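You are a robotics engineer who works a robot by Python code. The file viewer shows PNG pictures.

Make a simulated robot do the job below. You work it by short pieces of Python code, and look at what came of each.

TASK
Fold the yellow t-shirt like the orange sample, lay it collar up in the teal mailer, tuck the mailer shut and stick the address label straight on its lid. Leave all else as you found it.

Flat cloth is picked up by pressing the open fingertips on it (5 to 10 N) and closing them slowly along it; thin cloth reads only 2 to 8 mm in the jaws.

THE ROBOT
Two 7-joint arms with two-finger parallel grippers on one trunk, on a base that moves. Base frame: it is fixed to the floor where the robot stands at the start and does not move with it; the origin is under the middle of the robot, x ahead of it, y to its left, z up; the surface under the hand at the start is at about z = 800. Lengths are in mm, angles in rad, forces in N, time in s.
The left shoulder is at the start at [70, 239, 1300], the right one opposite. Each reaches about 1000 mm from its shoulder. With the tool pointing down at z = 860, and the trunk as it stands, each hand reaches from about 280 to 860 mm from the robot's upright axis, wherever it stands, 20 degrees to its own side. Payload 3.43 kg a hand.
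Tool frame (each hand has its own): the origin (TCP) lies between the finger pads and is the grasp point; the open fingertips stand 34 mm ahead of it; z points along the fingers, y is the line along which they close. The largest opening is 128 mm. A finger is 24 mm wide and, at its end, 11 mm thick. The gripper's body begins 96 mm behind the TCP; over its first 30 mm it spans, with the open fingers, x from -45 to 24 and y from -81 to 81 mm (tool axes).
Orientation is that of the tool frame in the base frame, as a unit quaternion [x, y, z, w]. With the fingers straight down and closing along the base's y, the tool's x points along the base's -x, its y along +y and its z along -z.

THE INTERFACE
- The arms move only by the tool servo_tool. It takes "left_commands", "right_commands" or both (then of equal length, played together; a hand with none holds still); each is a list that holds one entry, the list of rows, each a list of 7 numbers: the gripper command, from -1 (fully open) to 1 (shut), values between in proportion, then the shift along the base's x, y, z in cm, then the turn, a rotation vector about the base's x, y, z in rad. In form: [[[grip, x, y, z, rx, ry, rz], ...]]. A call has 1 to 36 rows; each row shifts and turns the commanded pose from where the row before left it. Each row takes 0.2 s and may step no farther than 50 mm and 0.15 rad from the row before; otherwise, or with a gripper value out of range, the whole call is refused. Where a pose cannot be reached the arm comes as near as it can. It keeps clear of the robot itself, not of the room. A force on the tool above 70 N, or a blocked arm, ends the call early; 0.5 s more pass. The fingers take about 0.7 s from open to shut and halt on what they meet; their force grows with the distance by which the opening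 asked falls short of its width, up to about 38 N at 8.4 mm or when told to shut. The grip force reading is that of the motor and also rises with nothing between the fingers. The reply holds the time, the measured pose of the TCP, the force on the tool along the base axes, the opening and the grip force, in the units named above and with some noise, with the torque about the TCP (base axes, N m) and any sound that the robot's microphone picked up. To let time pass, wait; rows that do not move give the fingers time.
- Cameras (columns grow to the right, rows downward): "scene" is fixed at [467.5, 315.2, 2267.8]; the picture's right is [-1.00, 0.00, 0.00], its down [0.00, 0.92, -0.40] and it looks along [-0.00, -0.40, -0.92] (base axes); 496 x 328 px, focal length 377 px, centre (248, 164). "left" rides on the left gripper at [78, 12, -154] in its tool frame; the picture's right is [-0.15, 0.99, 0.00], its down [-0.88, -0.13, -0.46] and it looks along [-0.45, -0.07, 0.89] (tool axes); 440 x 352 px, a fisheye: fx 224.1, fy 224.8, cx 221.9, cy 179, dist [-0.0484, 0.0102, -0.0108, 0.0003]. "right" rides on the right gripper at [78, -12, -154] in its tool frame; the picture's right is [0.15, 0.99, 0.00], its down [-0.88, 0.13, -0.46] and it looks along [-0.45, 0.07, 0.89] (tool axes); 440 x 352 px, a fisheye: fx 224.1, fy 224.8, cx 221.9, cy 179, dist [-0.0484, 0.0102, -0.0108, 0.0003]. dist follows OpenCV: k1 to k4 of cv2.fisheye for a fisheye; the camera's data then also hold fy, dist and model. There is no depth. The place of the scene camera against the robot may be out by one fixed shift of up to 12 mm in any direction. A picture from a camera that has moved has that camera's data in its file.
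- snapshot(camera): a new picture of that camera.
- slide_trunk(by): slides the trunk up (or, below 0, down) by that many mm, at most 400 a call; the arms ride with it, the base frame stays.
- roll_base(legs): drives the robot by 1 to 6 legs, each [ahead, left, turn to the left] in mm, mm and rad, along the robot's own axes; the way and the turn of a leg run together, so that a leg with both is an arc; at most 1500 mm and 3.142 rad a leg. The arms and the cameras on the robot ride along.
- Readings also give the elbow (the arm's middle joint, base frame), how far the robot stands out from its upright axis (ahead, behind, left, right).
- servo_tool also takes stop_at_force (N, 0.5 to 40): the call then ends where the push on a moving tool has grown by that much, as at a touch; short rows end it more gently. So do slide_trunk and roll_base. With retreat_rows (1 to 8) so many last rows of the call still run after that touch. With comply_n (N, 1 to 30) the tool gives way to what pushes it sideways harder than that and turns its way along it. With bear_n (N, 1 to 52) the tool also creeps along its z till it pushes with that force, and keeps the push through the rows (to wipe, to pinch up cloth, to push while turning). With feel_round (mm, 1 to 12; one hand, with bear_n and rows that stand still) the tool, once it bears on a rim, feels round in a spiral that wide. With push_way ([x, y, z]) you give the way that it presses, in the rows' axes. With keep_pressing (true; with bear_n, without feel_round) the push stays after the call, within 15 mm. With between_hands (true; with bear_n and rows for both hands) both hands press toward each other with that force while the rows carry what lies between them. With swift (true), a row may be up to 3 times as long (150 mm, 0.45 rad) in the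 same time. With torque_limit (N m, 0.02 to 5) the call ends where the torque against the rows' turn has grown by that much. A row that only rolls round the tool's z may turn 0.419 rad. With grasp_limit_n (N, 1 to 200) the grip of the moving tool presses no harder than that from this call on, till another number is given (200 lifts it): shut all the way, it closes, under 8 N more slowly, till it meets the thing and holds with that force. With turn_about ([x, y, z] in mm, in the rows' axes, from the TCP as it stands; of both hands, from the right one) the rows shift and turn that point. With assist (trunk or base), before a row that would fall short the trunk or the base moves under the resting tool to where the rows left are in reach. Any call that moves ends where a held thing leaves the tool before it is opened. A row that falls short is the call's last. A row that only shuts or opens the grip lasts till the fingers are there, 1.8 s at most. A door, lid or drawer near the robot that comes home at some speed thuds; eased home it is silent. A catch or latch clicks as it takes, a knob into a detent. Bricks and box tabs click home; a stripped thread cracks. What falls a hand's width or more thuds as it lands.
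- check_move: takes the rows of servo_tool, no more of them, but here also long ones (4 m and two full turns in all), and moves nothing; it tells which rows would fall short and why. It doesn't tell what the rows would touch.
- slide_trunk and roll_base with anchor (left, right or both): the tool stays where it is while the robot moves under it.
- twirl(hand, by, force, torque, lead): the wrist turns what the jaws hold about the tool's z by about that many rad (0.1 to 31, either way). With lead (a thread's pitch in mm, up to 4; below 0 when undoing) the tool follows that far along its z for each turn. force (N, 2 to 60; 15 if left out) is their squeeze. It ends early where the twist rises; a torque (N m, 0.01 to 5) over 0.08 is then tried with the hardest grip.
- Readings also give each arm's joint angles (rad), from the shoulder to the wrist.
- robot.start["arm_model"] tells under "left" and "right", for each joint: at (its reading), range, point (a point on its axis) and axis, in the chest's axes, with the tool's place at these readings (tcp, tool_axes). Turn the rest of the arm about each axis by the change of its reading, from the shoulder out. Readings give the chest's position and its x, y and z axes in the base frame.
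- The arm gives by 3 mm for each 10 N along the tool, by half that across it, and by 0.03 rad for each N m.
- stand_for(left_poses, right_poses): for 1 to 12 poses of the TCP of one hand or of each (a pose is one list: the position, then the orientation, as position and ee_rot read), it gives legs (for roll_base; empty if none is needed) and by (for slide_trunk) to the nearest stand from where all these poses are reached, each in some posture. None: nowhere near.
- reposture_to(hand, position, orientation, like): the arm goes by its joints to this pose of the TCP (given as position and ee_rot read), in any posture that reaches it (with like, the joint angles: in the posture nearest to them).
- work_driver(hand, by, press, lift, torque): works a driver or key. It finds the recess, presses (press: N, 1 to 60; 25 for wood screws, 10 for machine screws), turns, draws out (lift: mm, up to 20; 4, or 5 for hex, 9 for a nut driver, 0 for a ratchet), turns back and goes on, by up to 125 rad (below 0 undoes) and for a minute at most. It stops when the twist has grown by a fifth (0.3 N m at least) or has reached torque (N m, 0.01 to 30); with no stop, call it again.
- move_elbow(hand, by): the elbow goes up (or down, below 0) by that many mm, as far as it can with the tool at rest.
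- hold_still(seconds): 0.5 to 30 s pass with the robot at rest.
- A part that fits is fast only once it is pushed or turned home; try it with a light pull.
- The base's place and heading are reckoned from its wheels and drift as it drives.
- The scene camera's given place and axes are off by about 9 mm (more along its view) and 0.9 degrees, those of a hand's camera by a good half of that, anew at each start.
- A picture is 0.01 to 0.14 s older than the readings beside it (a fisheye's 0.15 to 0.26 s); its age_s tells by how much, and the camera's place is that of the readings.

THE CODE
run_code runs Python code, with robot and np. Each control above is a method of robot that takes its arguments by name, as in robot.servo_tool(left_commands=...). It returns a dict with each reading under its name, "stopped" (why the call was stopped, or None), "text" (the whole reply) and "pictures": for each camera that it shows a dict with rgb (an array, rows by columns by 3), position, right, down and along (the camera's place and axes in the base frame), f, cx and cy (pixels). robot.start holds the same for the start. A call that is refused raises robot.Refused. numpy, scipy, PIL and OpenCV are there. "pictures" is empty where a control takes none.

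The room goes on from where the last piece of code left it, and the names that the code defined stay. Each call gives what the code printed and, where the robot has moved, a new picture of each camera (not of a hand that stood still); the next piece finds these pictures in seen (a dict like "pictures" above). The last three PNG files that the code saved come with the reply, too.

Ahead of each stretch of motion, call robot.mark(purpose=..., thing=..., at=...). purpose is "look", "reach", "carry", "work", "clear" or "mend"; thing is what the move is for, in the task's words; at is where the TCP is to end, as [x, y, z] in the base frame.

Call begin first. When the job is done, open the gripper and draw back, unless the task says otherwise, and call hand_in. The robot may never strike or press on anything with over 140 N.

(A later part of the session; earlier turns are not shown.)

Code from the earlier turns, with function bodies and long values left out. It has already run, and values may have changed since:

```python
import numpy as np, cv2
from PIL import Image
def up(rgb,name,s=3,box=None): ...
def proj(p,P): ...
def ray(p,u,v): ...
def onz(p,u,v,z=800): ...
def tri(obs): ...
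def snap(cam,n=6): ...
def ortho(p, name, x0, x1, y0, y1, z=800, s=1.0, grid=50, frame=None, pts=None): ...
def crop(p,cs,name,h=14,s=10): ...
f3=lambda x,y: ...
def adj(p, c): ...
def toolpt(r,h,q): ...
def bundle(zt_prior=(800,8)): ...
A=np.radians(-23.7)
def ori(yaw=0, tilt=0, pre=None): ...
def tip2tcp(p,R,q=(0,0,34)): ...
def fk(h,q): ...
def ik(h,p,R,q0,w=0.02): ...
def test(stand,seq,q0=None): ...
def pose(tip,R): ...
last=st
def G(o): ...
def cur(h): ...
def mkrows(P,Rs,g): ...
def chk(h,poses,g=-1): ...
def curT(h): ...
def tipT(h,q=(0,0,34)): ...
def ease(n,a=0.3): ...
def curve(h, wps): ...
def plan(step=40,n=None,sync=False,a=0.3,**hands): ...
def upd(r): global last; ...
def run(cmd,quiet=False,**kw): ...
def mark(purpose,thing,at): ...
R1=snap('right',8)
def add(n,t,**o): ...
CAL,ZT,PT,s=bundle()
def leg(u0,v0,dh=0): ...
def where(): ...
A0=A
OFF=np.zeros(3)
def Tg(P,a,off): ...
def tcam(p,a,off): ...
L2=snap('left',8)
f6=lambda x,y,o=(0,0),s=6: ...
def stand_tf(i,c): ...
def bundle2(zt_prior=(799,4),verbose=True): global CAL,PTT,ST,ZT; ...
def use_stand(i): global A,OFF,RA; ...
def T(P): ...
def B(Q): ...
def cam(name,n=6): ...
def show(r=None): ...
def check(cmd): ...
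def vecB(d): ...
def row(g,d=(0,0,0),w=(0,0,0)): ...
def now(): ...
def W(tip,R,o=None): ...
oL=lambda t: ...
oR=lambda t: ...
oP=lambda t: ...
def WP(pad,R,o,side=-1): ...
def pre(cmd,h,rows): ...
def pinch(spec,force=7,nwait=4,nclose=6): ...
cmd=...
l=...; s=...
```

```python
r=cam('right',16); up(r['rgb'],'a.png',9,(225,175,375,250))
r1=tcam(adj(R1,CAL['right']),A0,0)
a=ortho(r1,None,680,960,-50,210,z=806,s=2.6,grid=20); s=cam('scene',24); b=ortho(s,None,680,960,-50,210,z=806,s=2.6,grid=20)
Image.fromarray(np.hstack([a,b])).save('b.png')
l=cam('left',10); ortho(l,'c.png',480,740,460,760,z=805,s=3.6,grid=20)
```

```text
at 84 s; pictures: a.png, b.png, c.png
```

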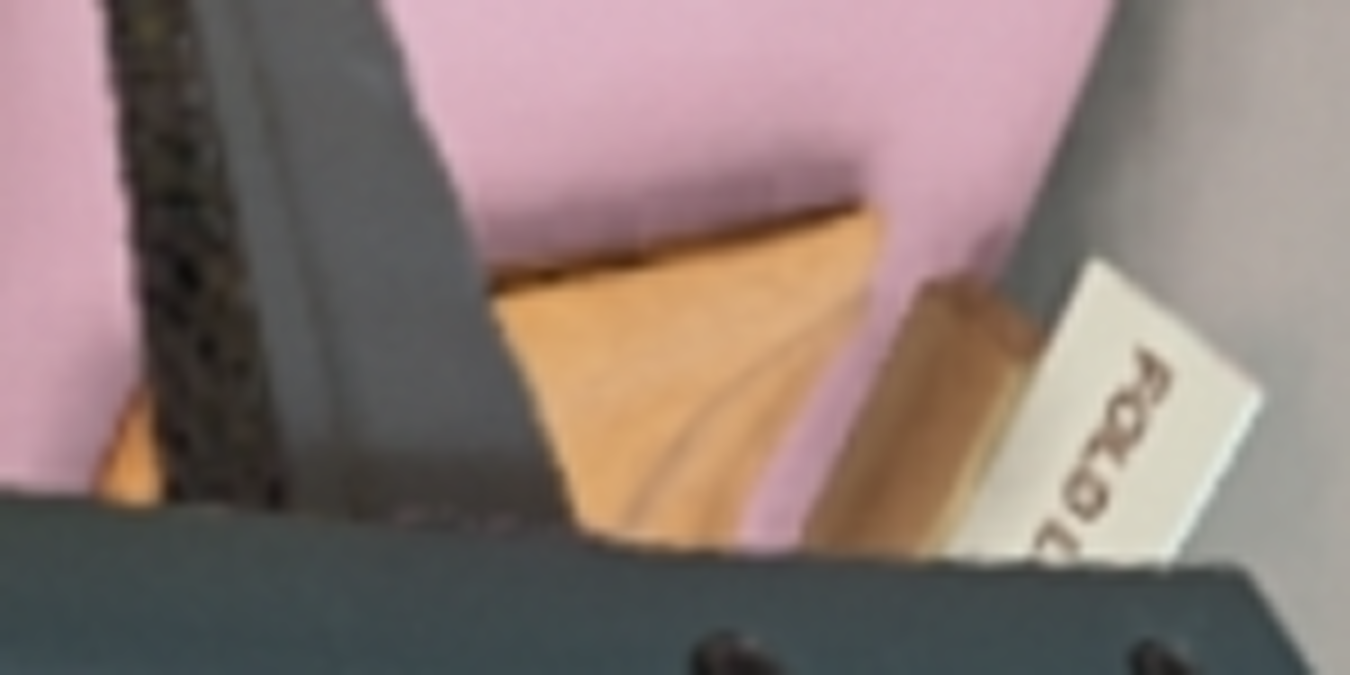

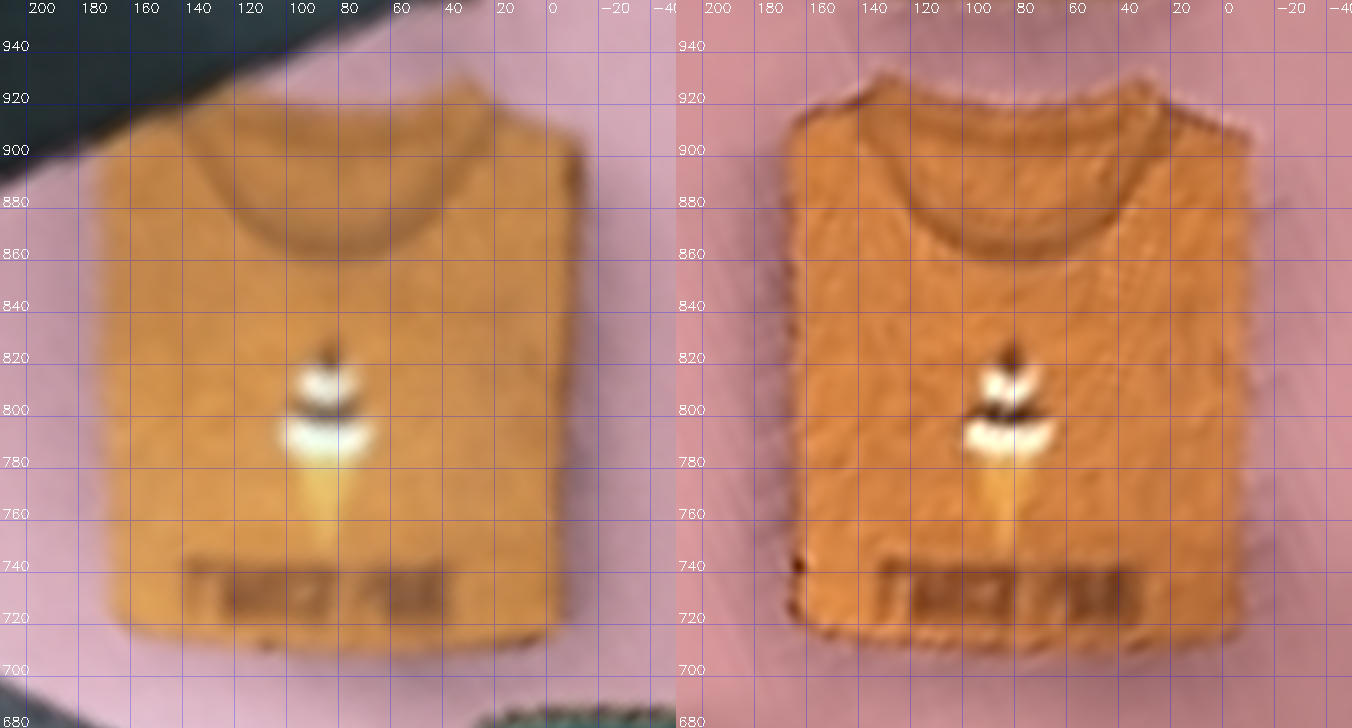

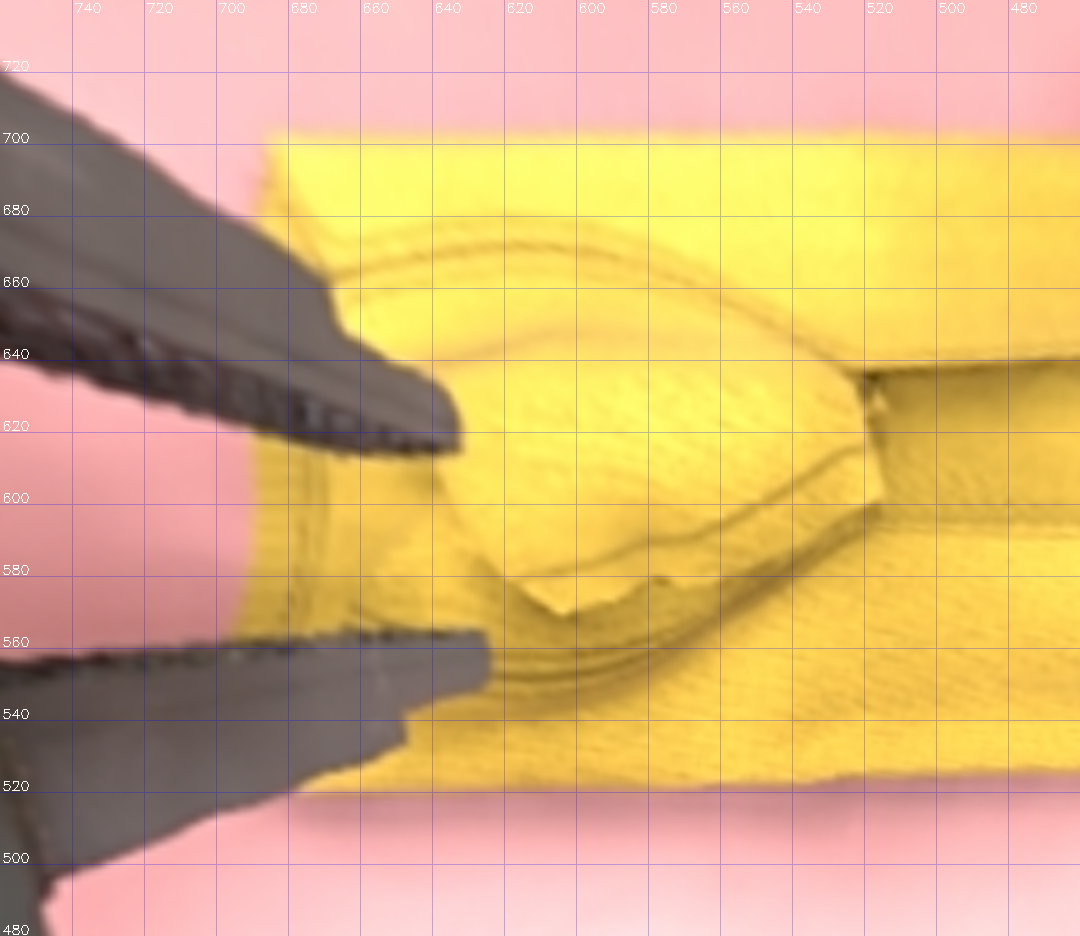

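```python
def segd(a,b,c,d):
    t=np.linspace(0,1,15)[:,None]; return np.linalg.norm((a+(b-a)*t)[:,None]-(c+(d-c)*t)[None],axis=2).min()
def oH(splay,t): return ori(0,splay,pre=[-t,0,0])   # t>0: hand leans to +v, fingers point to -v
print(oH(0,40).apply([0,0,1]),oH(18,0).apply([0,0,1]))
def test2(stand,pairs,q0=None):
    ch=np.array([stand[0]+8,stand[1]+4,stand[2]]); q={h:np.array(last[h+'_joint angles']) for h in('left','right')}
    if q0: q.update(q0)
    for pr in pairs:
        out=[];g={}
        for h,(tip,R) in zip(('left','right'),pr):
            q[h],e=ik(h,tip2tcp(tip,R)-ch,R,q[h],0.15); P,M,pts=fk(h,q[h]); g[h]=(pts[3],pts[5],P); out.append(f"{h} e{e:.0f} {q[h].round(1)}")
        L_,R_=g['left'],g['right']
        print(pr[0][0],*out,'fore',round(segd(L_[0],L_[1],R_[0],R_[1])))
Q0={'left':np.array([1.4,.4,-1.5,1.6,-1.6,1.6,-1.8]),'right':np.array([1.4,.4,-1.5,1.6,1.5,-1.6,1.3])}
def pr(v,z,t,leftnear,un=540,uf=684,sn=18,sf=0):
    n=([un,v,z],oH(sn,t)); f=([uf,v,z],oH(sf,t)); return (n,f) if leftnear else (f,n)
for ln in (True,False):
    print('left near' if ln else 'left far')
    test2((13,428,1169),[pr(287,805,0,ln),pr(380,920,10,ln),pr(484,960,20,ln)],Q0)
    for v0 in (640,690):
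        print(v0); test2((13,v0,1169),[pr(484,960,20,ln),pr(600,900,35,ln),pr(652,828,42,ln),pr(505,805,0,ln,sn=25,sf=8),pr(540,1060,10,ln,sn=25,sf=8)],Q0)
```

```text
[ 0.    -0.643 -0.766] [ 0.309  0.    -0.951]
left near
[540, 287, 805] left e0 [ 1.4 -0.  -1.6  1.7 -2.1  1.6 -1.3] right e0 [ 1.4  0.5 -1.5  1.5  1.4 -1.5  1. ] fore 179
[540, 380, 920] left e0 [ 1.5  0.3 -1.4  2.1 -2.   1.6 -1.3] right e0 [ 1.6  0.2 -1.5  1.3  1.5 -1.8  1.1] fore 195
[540, 484, 960] left e0 [ 1.4  0.6 -1.3  2.3 -1.9  1.5 -1.5] right e0 [ 1.6 -0.1 -1.6  1.   1.5 -1.9  1.1] fore 190
640
[540, 484, 960] left e0 [ 1.5  0.1 -1.4  2.  -2.   1.5 -1.3] right e0 [ 1.7  0.3 -1.6  1.4  1.5 -1.9  1.1] fore 188
[540, 600, 900] left e0 [ 1.2  0.5 -1.3  2.2 -2.2  1.2 -1.4] right e0 [ 1.6 -0.1 -1.8  1.1  1.4 -2.   1.1] fore 193
[540, 652, 828] left e0 [ 1.   0.7 -1.4  2.2 -2.3  0.9 -1.5] right e0 [ 1.4 -0.3 -1.9  0.6  1.3 -1.9  1. ] fore 175
[540, 505, 805] left e0 [ 1.3 -0.  -1.6  1.8 -2.3  1.7 -1.3] right e0 [ 1.4  0.5 -1.6  1.6  1.3 -1.4  1.1] fore 190
[540, 540, 1060] left e0 [ 1.6  0.1 -1.2  2.  -1.9  1.9 -1.3] right e0 [ 1.8  0.3 -1.5  1.5  1.6 -1.8  1.1] fore 193
690
[540, 484, 960] left e0 [ 1.5 -0.  -1.4  1.8 -2.   1.5 -1.3] right e0 [ 1.7  0.4 -1.6  1.5  1.5 -1.9  1. ] fore 182
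[540, 600, 900] left e0 [ 1.2  0.4 -1.4  2.2 -2.2  1.3 -1.3] right e0 [ 1.6  0.1 -1.8  1.2  1.4 -2.   1.1] fore 195
[540, 652, 828] left e0 [ 1.   0.6 -1.4  2.2 -2.3  1.  -1.4] right e0 [ 1.5 -0.2 -1.9  0.9  1.3 -1.9  1. ] fore 188
[540, 505, 805] left e0 [ 1.3 -0.2 -1.6  1.7 -2.3  1.7 -1.3] right e0 [ 1.4  0.6 -1.6  1.6  1.3 -1.4  1.1] fore 182
[540, 540, 1060] left e0 [ 1.6 -0.  -1.2  1.9 -1.9  1.9 -1.3] right e0 [ 1.8  0.4 -1.5  1.5  1.6 -1.8  1.1] fore 187
left far
[684, 287, 805] left e0 [ 1.4 -0.2 -1.6  0.9 -1.7  1.5 -2.1] right e0 [ 1.3  0.7 -1.6  2.3  1.  -1.6  1.6] fore 191
[684, 380, 920] left e0 [ 1.5  0.2 -1.4  1.3 -1.6  1.5 -2. ] right e0 [ 1.5  0.3 -1.5  2.1  1.3 -1.9  1.7] fore 197
[684, 484, 960] left e0 [ 1.5  0.5 -1.3  1.5 -1.5  1.5 -2.1] right e0 [ 1.6 -0.  -1.6  1.8  1.4 -2.   1.7] fore 184
640
[684, 484, 960] left e0 [ 1.5  0.  -1.3  1.2 -1.6  1.4 -2. ] right e0 [ 1.7  0.5 -1.6  2.2  1.4 -1.9  1.6] fore 198
[684, 600, 900] left e0 [ 1.3  0.4 -1.2  1.5 -1.5  1.2 -2.2] right e0 [ 1.7  0.  -1.8  1.9  1.4 -2.   1.7] fore 186
[684, 652, 828] left e0 [ 1.1  0.5 -1.2  1.5 -1.5  1.1 -2.4] right e0 [ 1.5 -0.2 -2.   1.6  1.4 -2.   1.7] fore 164
[684, 505, 805] left e0 [ 1.4 -0.1 -1.6  1.1 -1.9  1.5 -1.9] right e0 [ 1.5  0.6 -1.9  2.3  0.8 -1.5  1.8] fore 201
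[684, 540, 1060] left e0 [ 1.7  0.1 -1.3  1.3 -1.6  1.7 -1.9] right e0 [ 1.9  0.5 -1.6  2.2  1.5 -1.7  1.7] fore 202
690
[684, 484, 960] left e0 [ 1.5 -0.1 -1.4  1.  -1.6  1.4 -2. ] right e0 [ 1.6  0.6 -1.6  2.3  1.3 -1.9  1.5] fore 196
[684, 600, 900] left e0 [ 1.3  0.3 -1.3  1.4 -1.6  1.2 -2.1] right e0 [ 1.7  0.1 -1.8  2.   1.4 -2.   1.7] fore 191
[684, 652, 828] left e0 [ 1.1  0.4 -1.2  1.4 -1.5  1.1 -2.3] right e0 [ 1.5 -0.1 -2.   1.8  1.3 -2.   1.7] fore 174
[684, 505, 805] left e0 [ 1.4 -0.2 -1.6  0.9 -1.9  1.5 -2. ] right e0 [ 1.5  0.8 -1.9  2.4  0.8 -1.4  1.7] fore 197
[684, 540, 1060] left e0 [ 1.7 -0.1 -1.3  1.2 -1.6  1.6 -1.9] right e0 [ 2.   0.6 -1.6  2.3  1.5 -1.7  1.6] fore 201
at 84 s; pictures: none, as the robot has not moved
```

```python
ortho(r,'a.png',490,740,220,400,z=803,s=4,grid=20)
cmd=plan(right=[W([670,286,862],ori(-50,pre=[0,-10,0]),35),W([683,288,820],oH(0,0),35)],left=[W([525,450,880],ori(35,pre=[0,-22,0]),35),W([535,320,850],oH(19,0),35),W([545,286,822],oH(18,0),35)])
if check(cmd):
    mark('reach','yellow t-shirt',[683,288,838]); run(cmd)
    l=cam('left'); r=cam('right'); ortho(l,'b.png',480,640,200,400,z=803,s=5,grid=20); ortho(r,'c.png',600,760,200,400,z=803,s=5,grid=20)
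```

```text
19 rows: every row is in reach
t 89.1 stopped: None
  left tcp [534.6 285.1 854. ] tip [545.2 285.  821.7] z [ 0.31 -0.   -0.95] y [ 0.  1. -0.] open 35.3 gf 0.1 F [-0.5 -0.2 -0.9] q [ 1.56 -0.08 -1.81  1.75 -1.94  1.43 -1.25]
  right tcp [683.4 286.9 853.4] tip [683.4 287.  819.4] z [ 0.  0. -1.] y [0. 1. 0.] open 35.5 gf 0.1 F [-0.3  0.1  0. ] q [ 1.24  0.48 -1.24  1.52  1.26 -1.72  0.98]
at 89 s; pictures: scene, right, left, a.png, b.png, c.png
```

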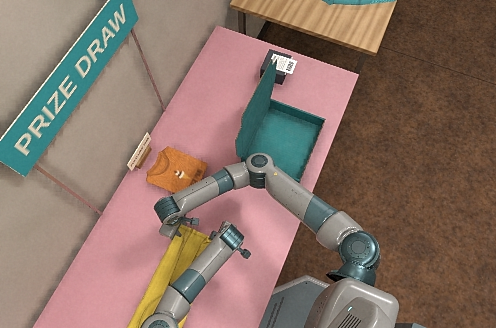

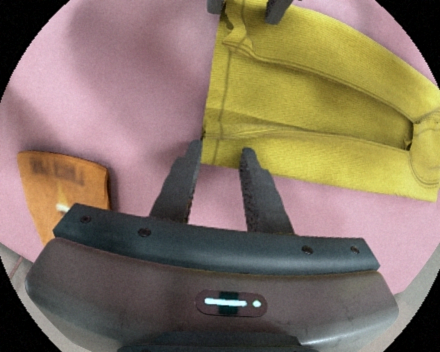

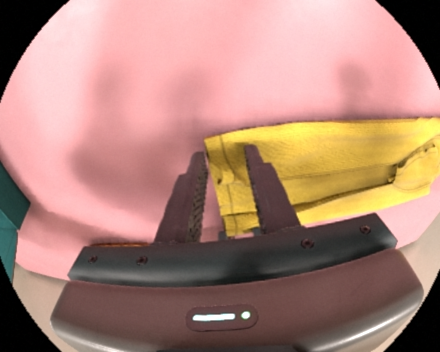

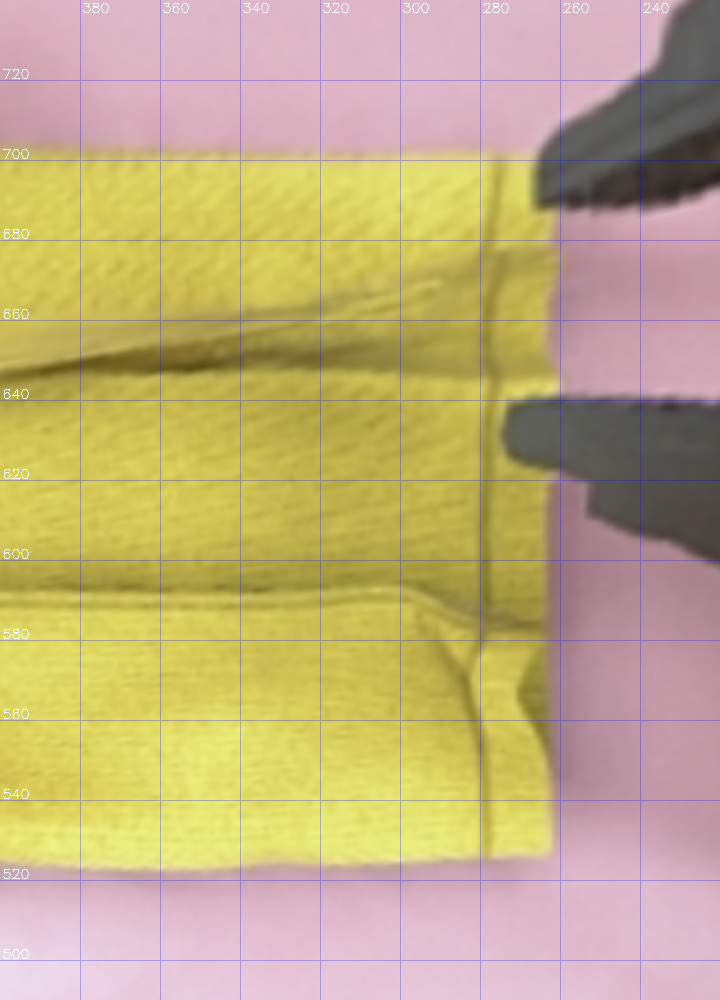

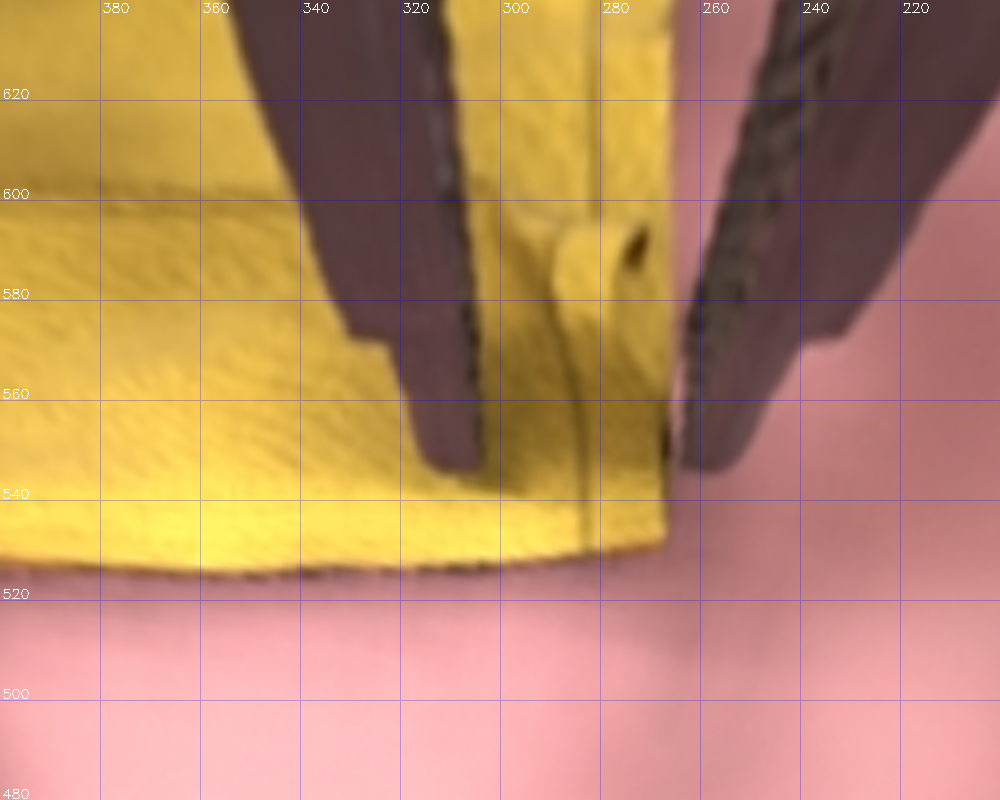

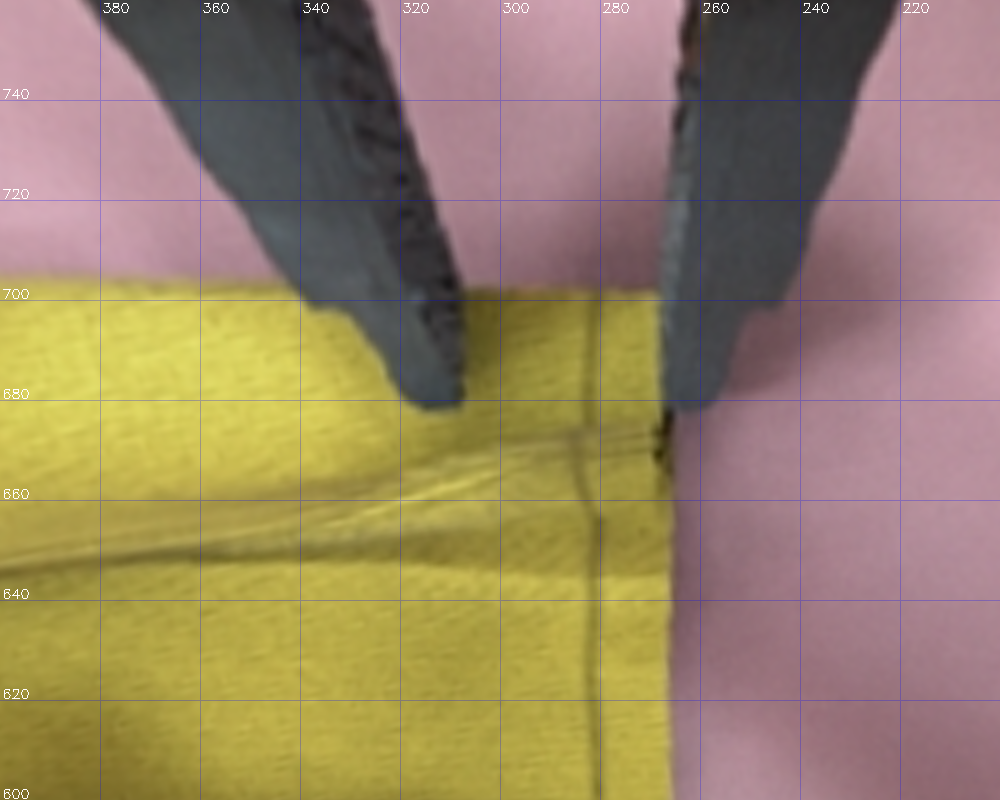

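```python
pinch({'left':([547,294,808],[0,15,0]),'right':([685,294,805],[0,15,0])},force=8,nwait=4,nclose=7)
l=cam('left'); r=cam('right'); up(l['rgb'],'a.png',5,(140,70,400,250)); up(r['rgb'],'b.png',4,(140,0,440,240)); s=cam('scene',10); ortho(s,'c.png',460,820,240,740,z=805,s=2.2,grid=20)
```

```text
t 97.5 stopped: None
  left tcp [538.2 308.7 838.7] tip [548.9 308.5 806.4] z [ 0.31 -0.01 -0.95] y [ 0.    1.   -0.01] open 6.7 gf 4.8 F [-1.6 -2.1  8.5] q [ 1.54 -0.02 -1.83  1.79 -1.97  1.4  -1.25]
  right tcp [684.9 309.9 839.1] tip [685.  310.  805.1] z [ 0.  0. -1.] y [-0.  1.  0.] open 4.6 gf 4.0 F [-0.2 -1.3  7.2] q [ 1.22  0.43 -1.24  1.48  1.23 -1.7   0.98]
at 98 s; pictures: scene, right, left, a.png, b.png, c.png
```

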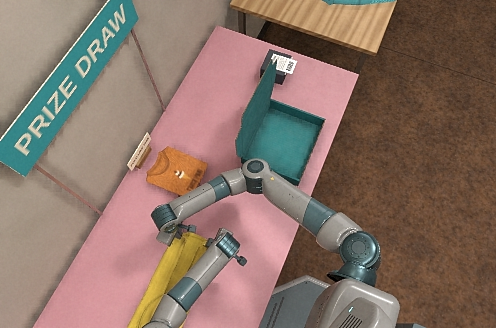

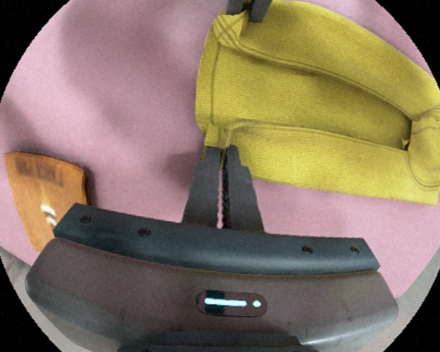

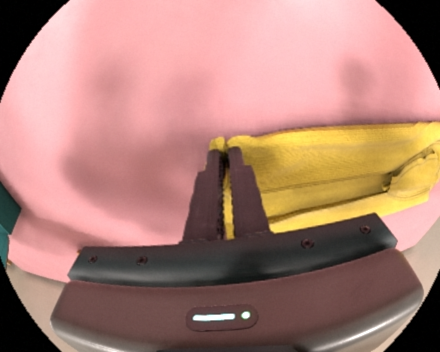

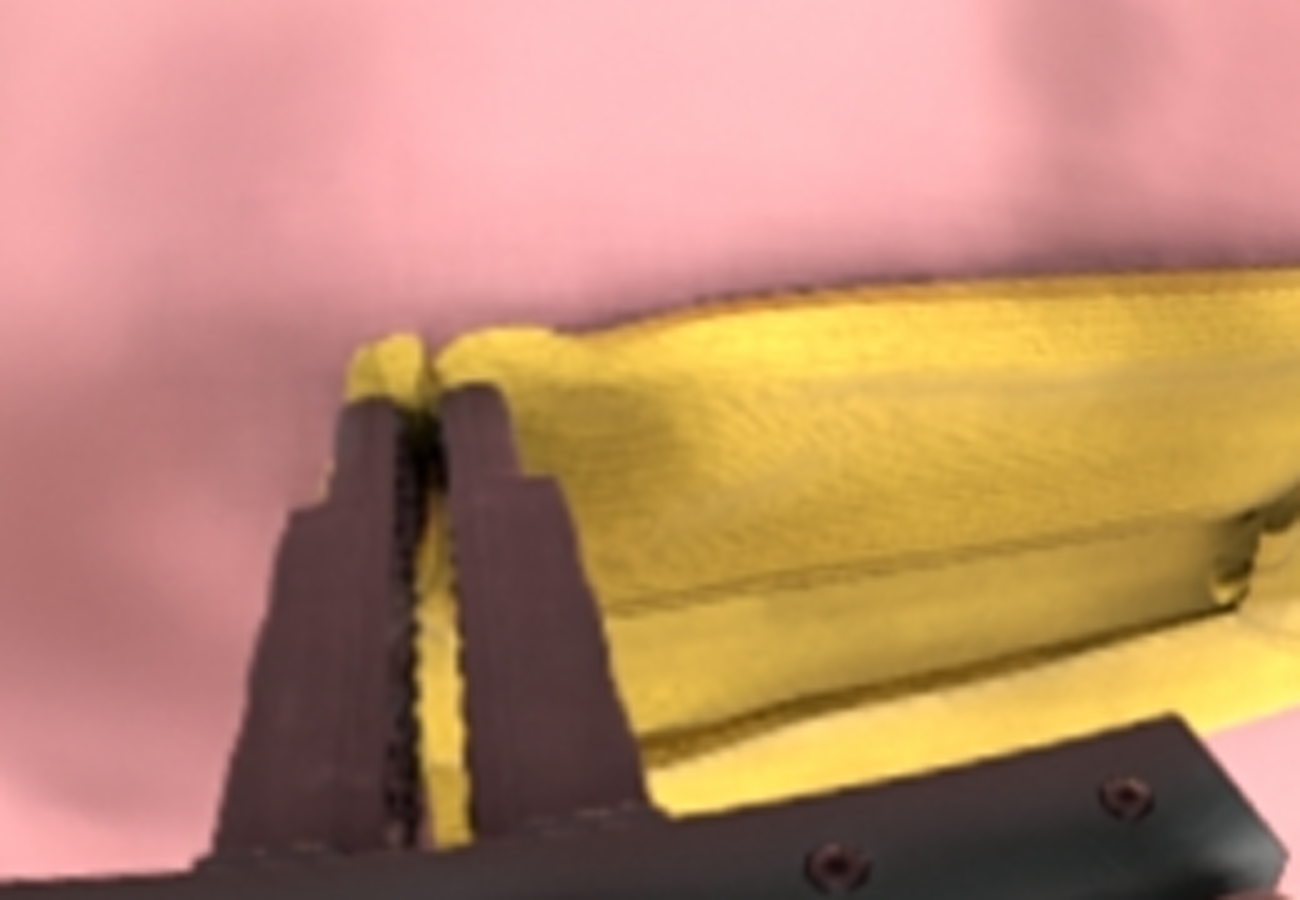

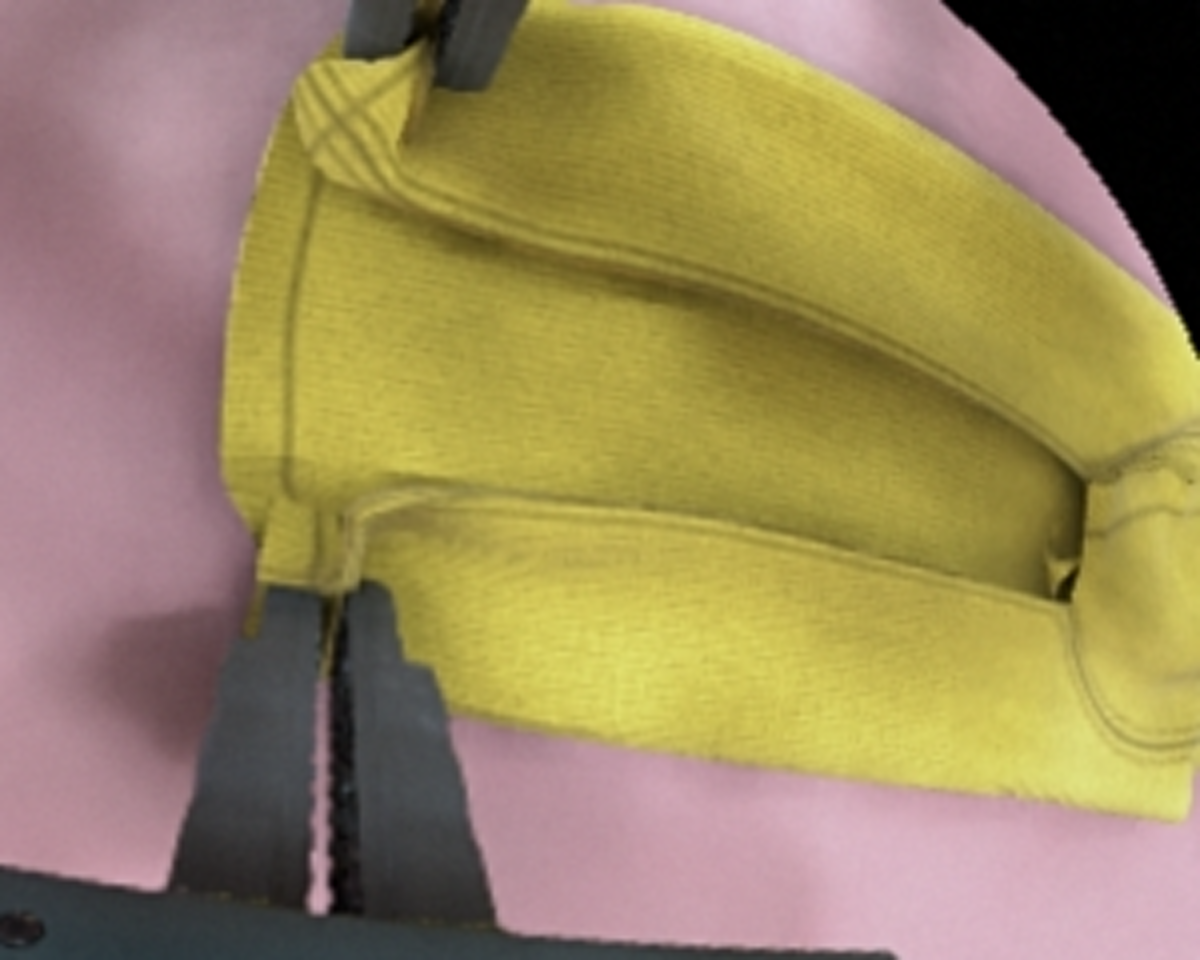

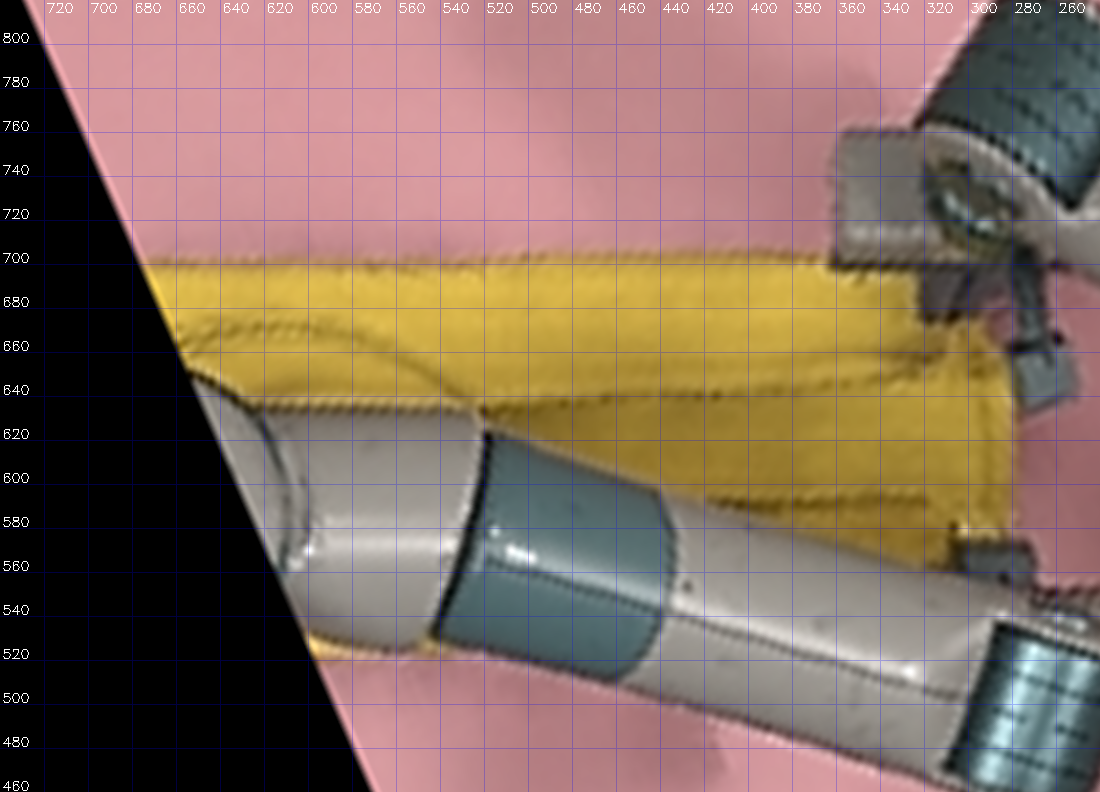

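```python
l2=tcam(adj(L2,CAL['left']),A,OFF)
ortho(l2,'a.png',-1300,400,200,1900,z=0,s=0.6,grid=100); up(L2['rgb'],'b.png',5,(300,120,440,330))
print(last['stands out'])
```

```text
[720.0, 300.0, 300.0, 470.0]
at 98 s; pictures: a.png, b.png
```

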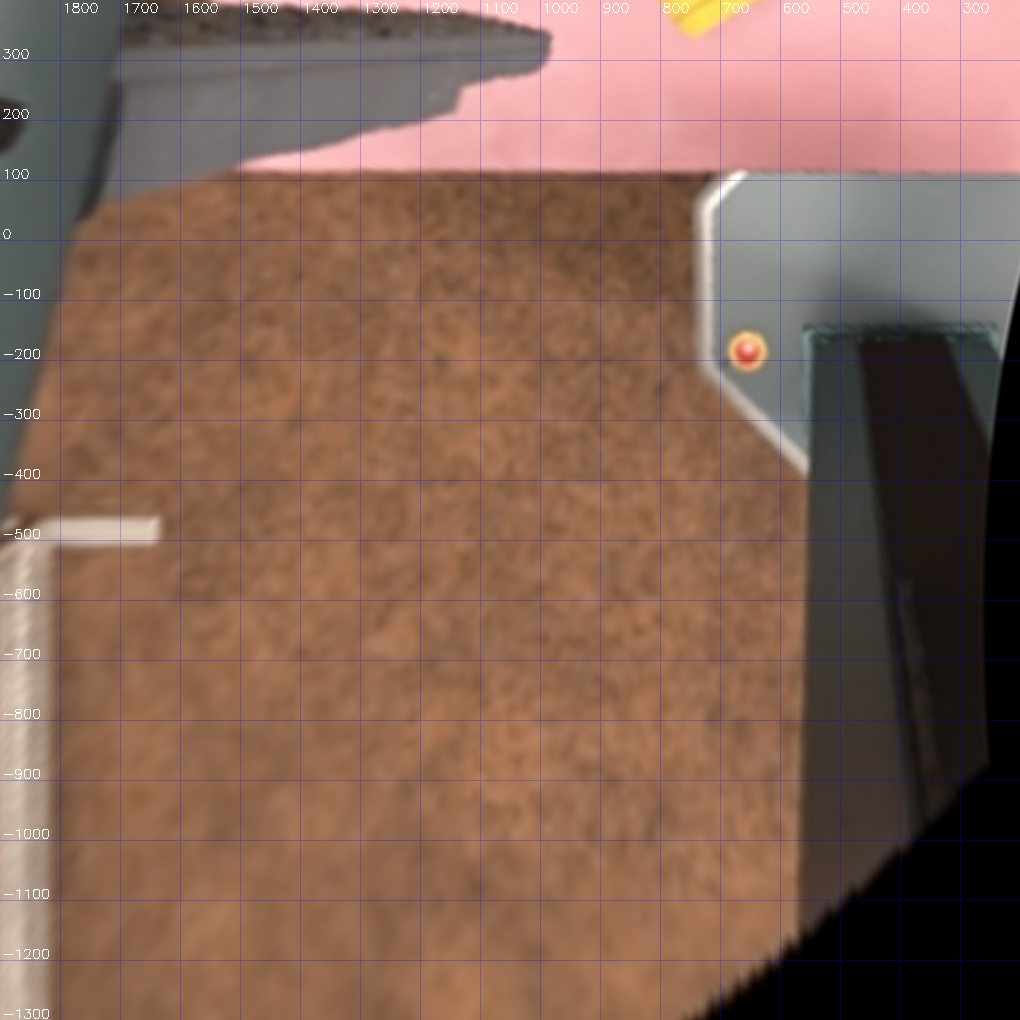

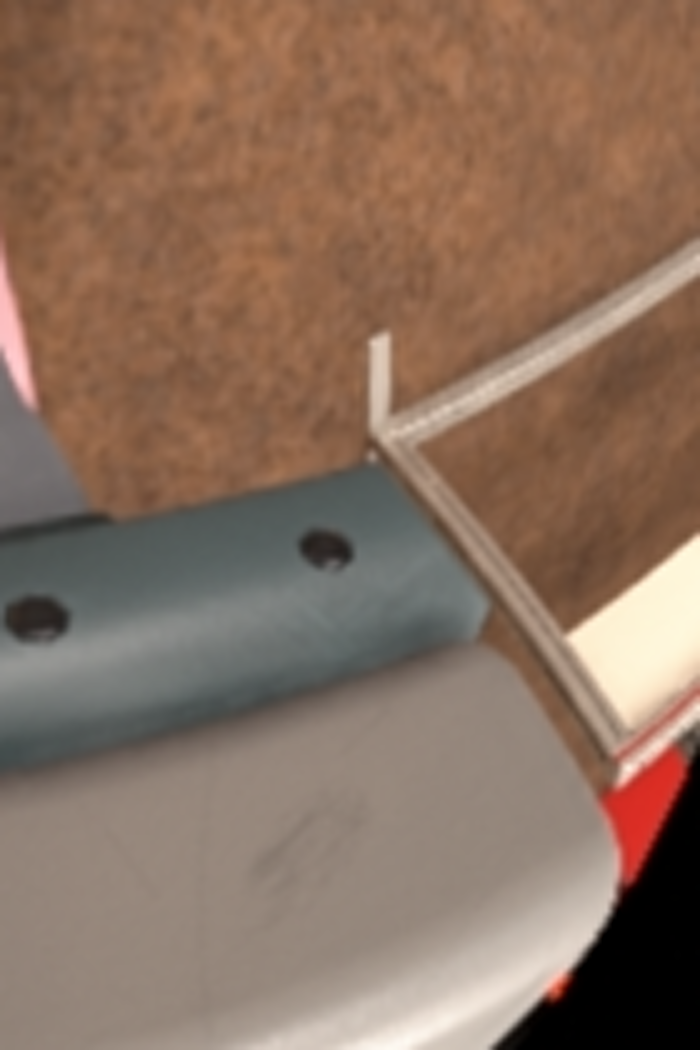

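```python
cmd=plan(step=25,sync=True,left=[W([546,330,860],oH(18,4)),W([546,380,920],oH(18,14))],right=[W([683,330,860],oH(0,4)),W([683,380,920],oH(0,14))])
pre(cmd,'left',[row(1)]); pre(cmd,'right',[row(1)])
if check(cmd):
    mark('work','yellow t-shirt',tip2tcp([683,650,830],oH(0,42))); run(cmd)
    l=cam('left'); r=cam('right'); up(l['rgb'],'a.png',3); up(r['rgb'],'b.png',3)
```

```text
9 rows: every row is in reach
t 100.8 stopped: None
  left tcp [535.6 388.7 946.2] tip [545.8 381.1 914.7] z [ 0.3  -0.22 -0.93] y [-0.    0.97 -0.24] open 2.7 gf 37.7 F [ 0.4 -0.9 -1.5] q [ 1.66  0.31 -1.67  2.11 -1.9   1.32 -1.25]
  right tcp [683.4 388.5 949.5] tip [683.4 380.2 916.5] z [-0.   -0.24 -0.97] y [ 0.    0.97 -0.24] open 2.7 gf 38.2 F [-0.2 -0.2 -1.4] q [ 1.62  0.19 -1.61  1.34  1.52 -1.78  1.15]
at 101 s; pictures: scene, right, left, a.png, b.png
```

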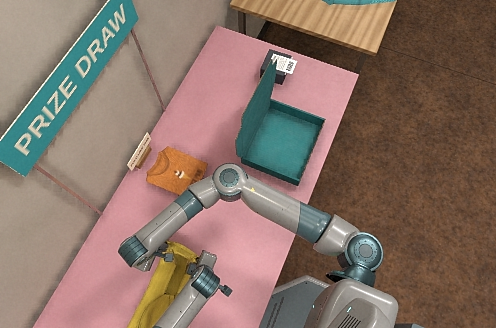

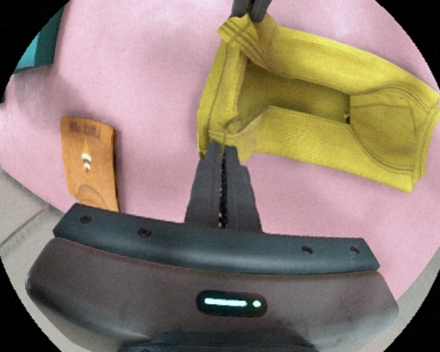

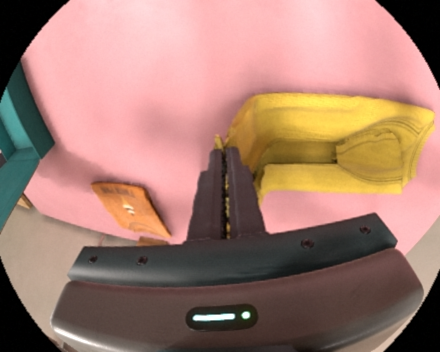

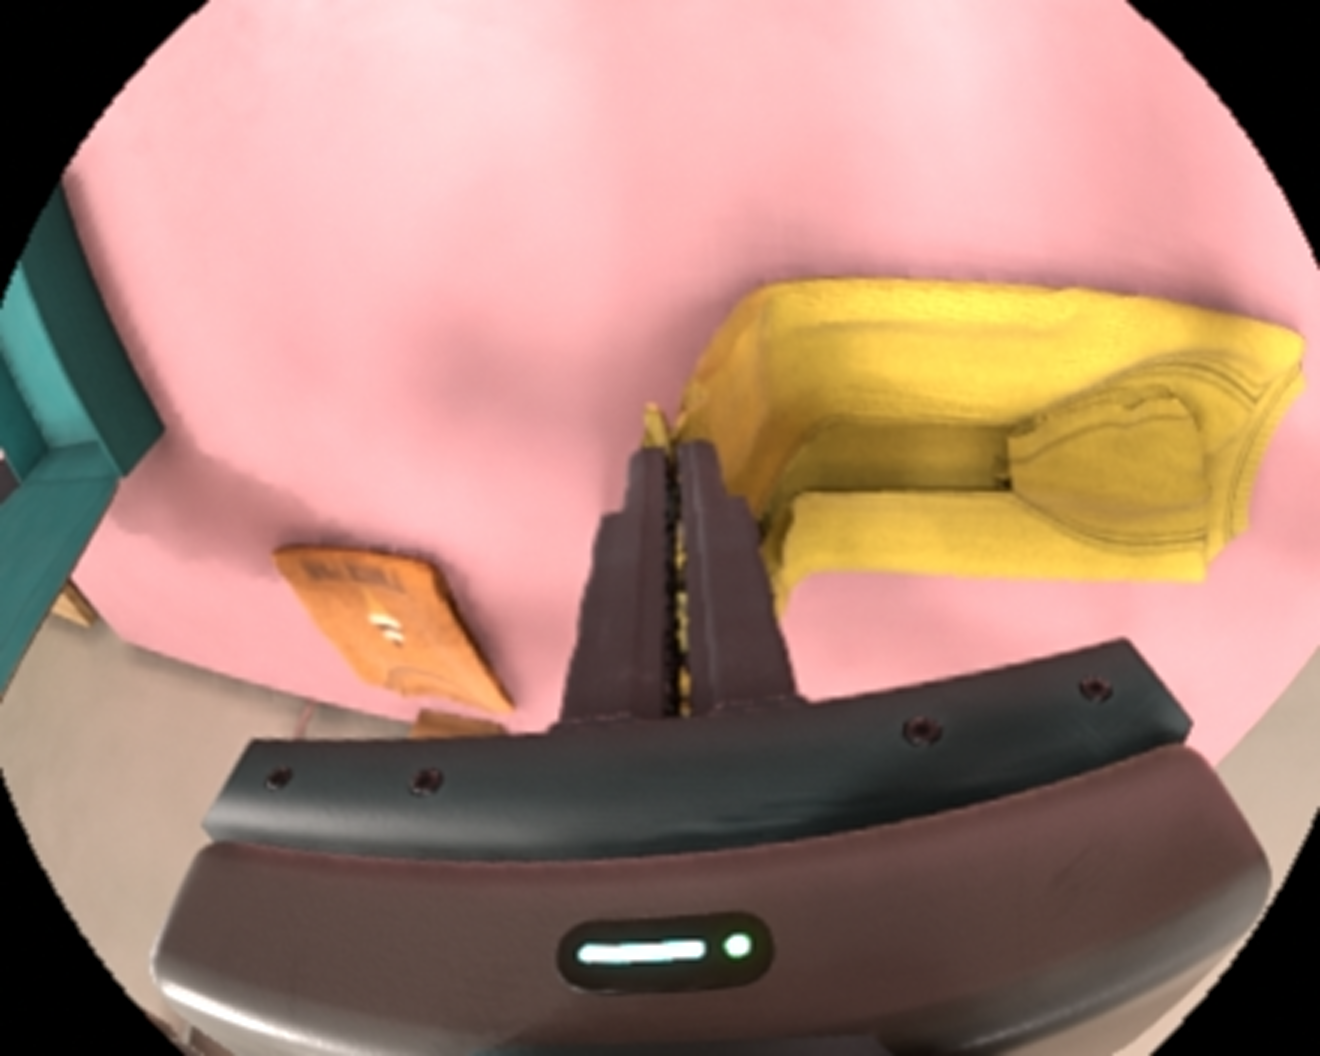

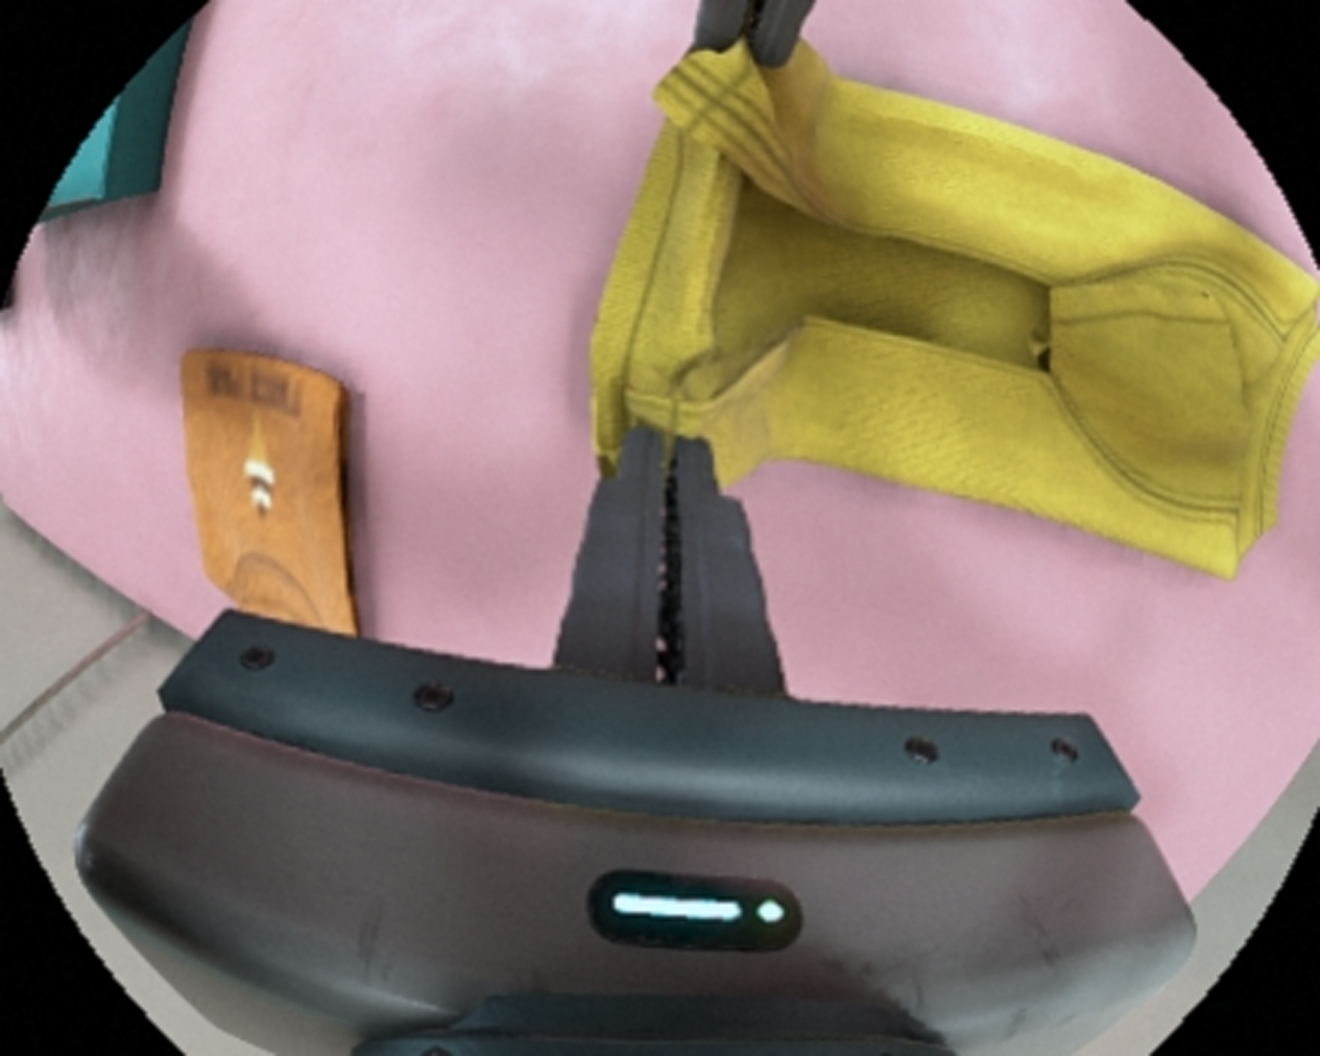

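```python
x,y,h=last['robot x, y, heading']; u0,v0,_=T([x,y,0])
upd(robot.roll_base(legs=[leg(u0,v0+212)])); show(); where()
l=cam('left'); r=cam('right'); up(l['rgb'],'a.png',3); up(r['rgb'],'b.png',3); s=cam('scene',10); ortho(s,'c.png',460,820,340,740,z=805,s=2.2,grid=20)
```

```text
t 102.9 stopped: None
  left tcp [536.8 601.7 946.5] tip [547.1 593.9 915.1] z [ 0.3  -0.23 -0.92] y [ 0.    0.97 -0.24] open 2.7 gf 38.0 F [ 0.  -1.1 -1.1] q [ 1.66  0.31 -1.67  2.11 -1.9   1.32 -1.25]
  right tcp [684.2 600.  949. ] tip [684.2 591.7 916. ] z [-0.   -0.24 -0.97] y [ 0.    0.97 -0.24] open 2.7 gf 38.0 F [ 0.4 -0.8 -1.9] q [ 1.62  0.19 -1.61  1.34  1.52 -1.78  1.15]
base [ 15.1 646.9   0. ] dh -0.001 chest [  22.  649. 1167.]
at 103 s; pictures: scene, right, left, a.png, b.png, c.png
```

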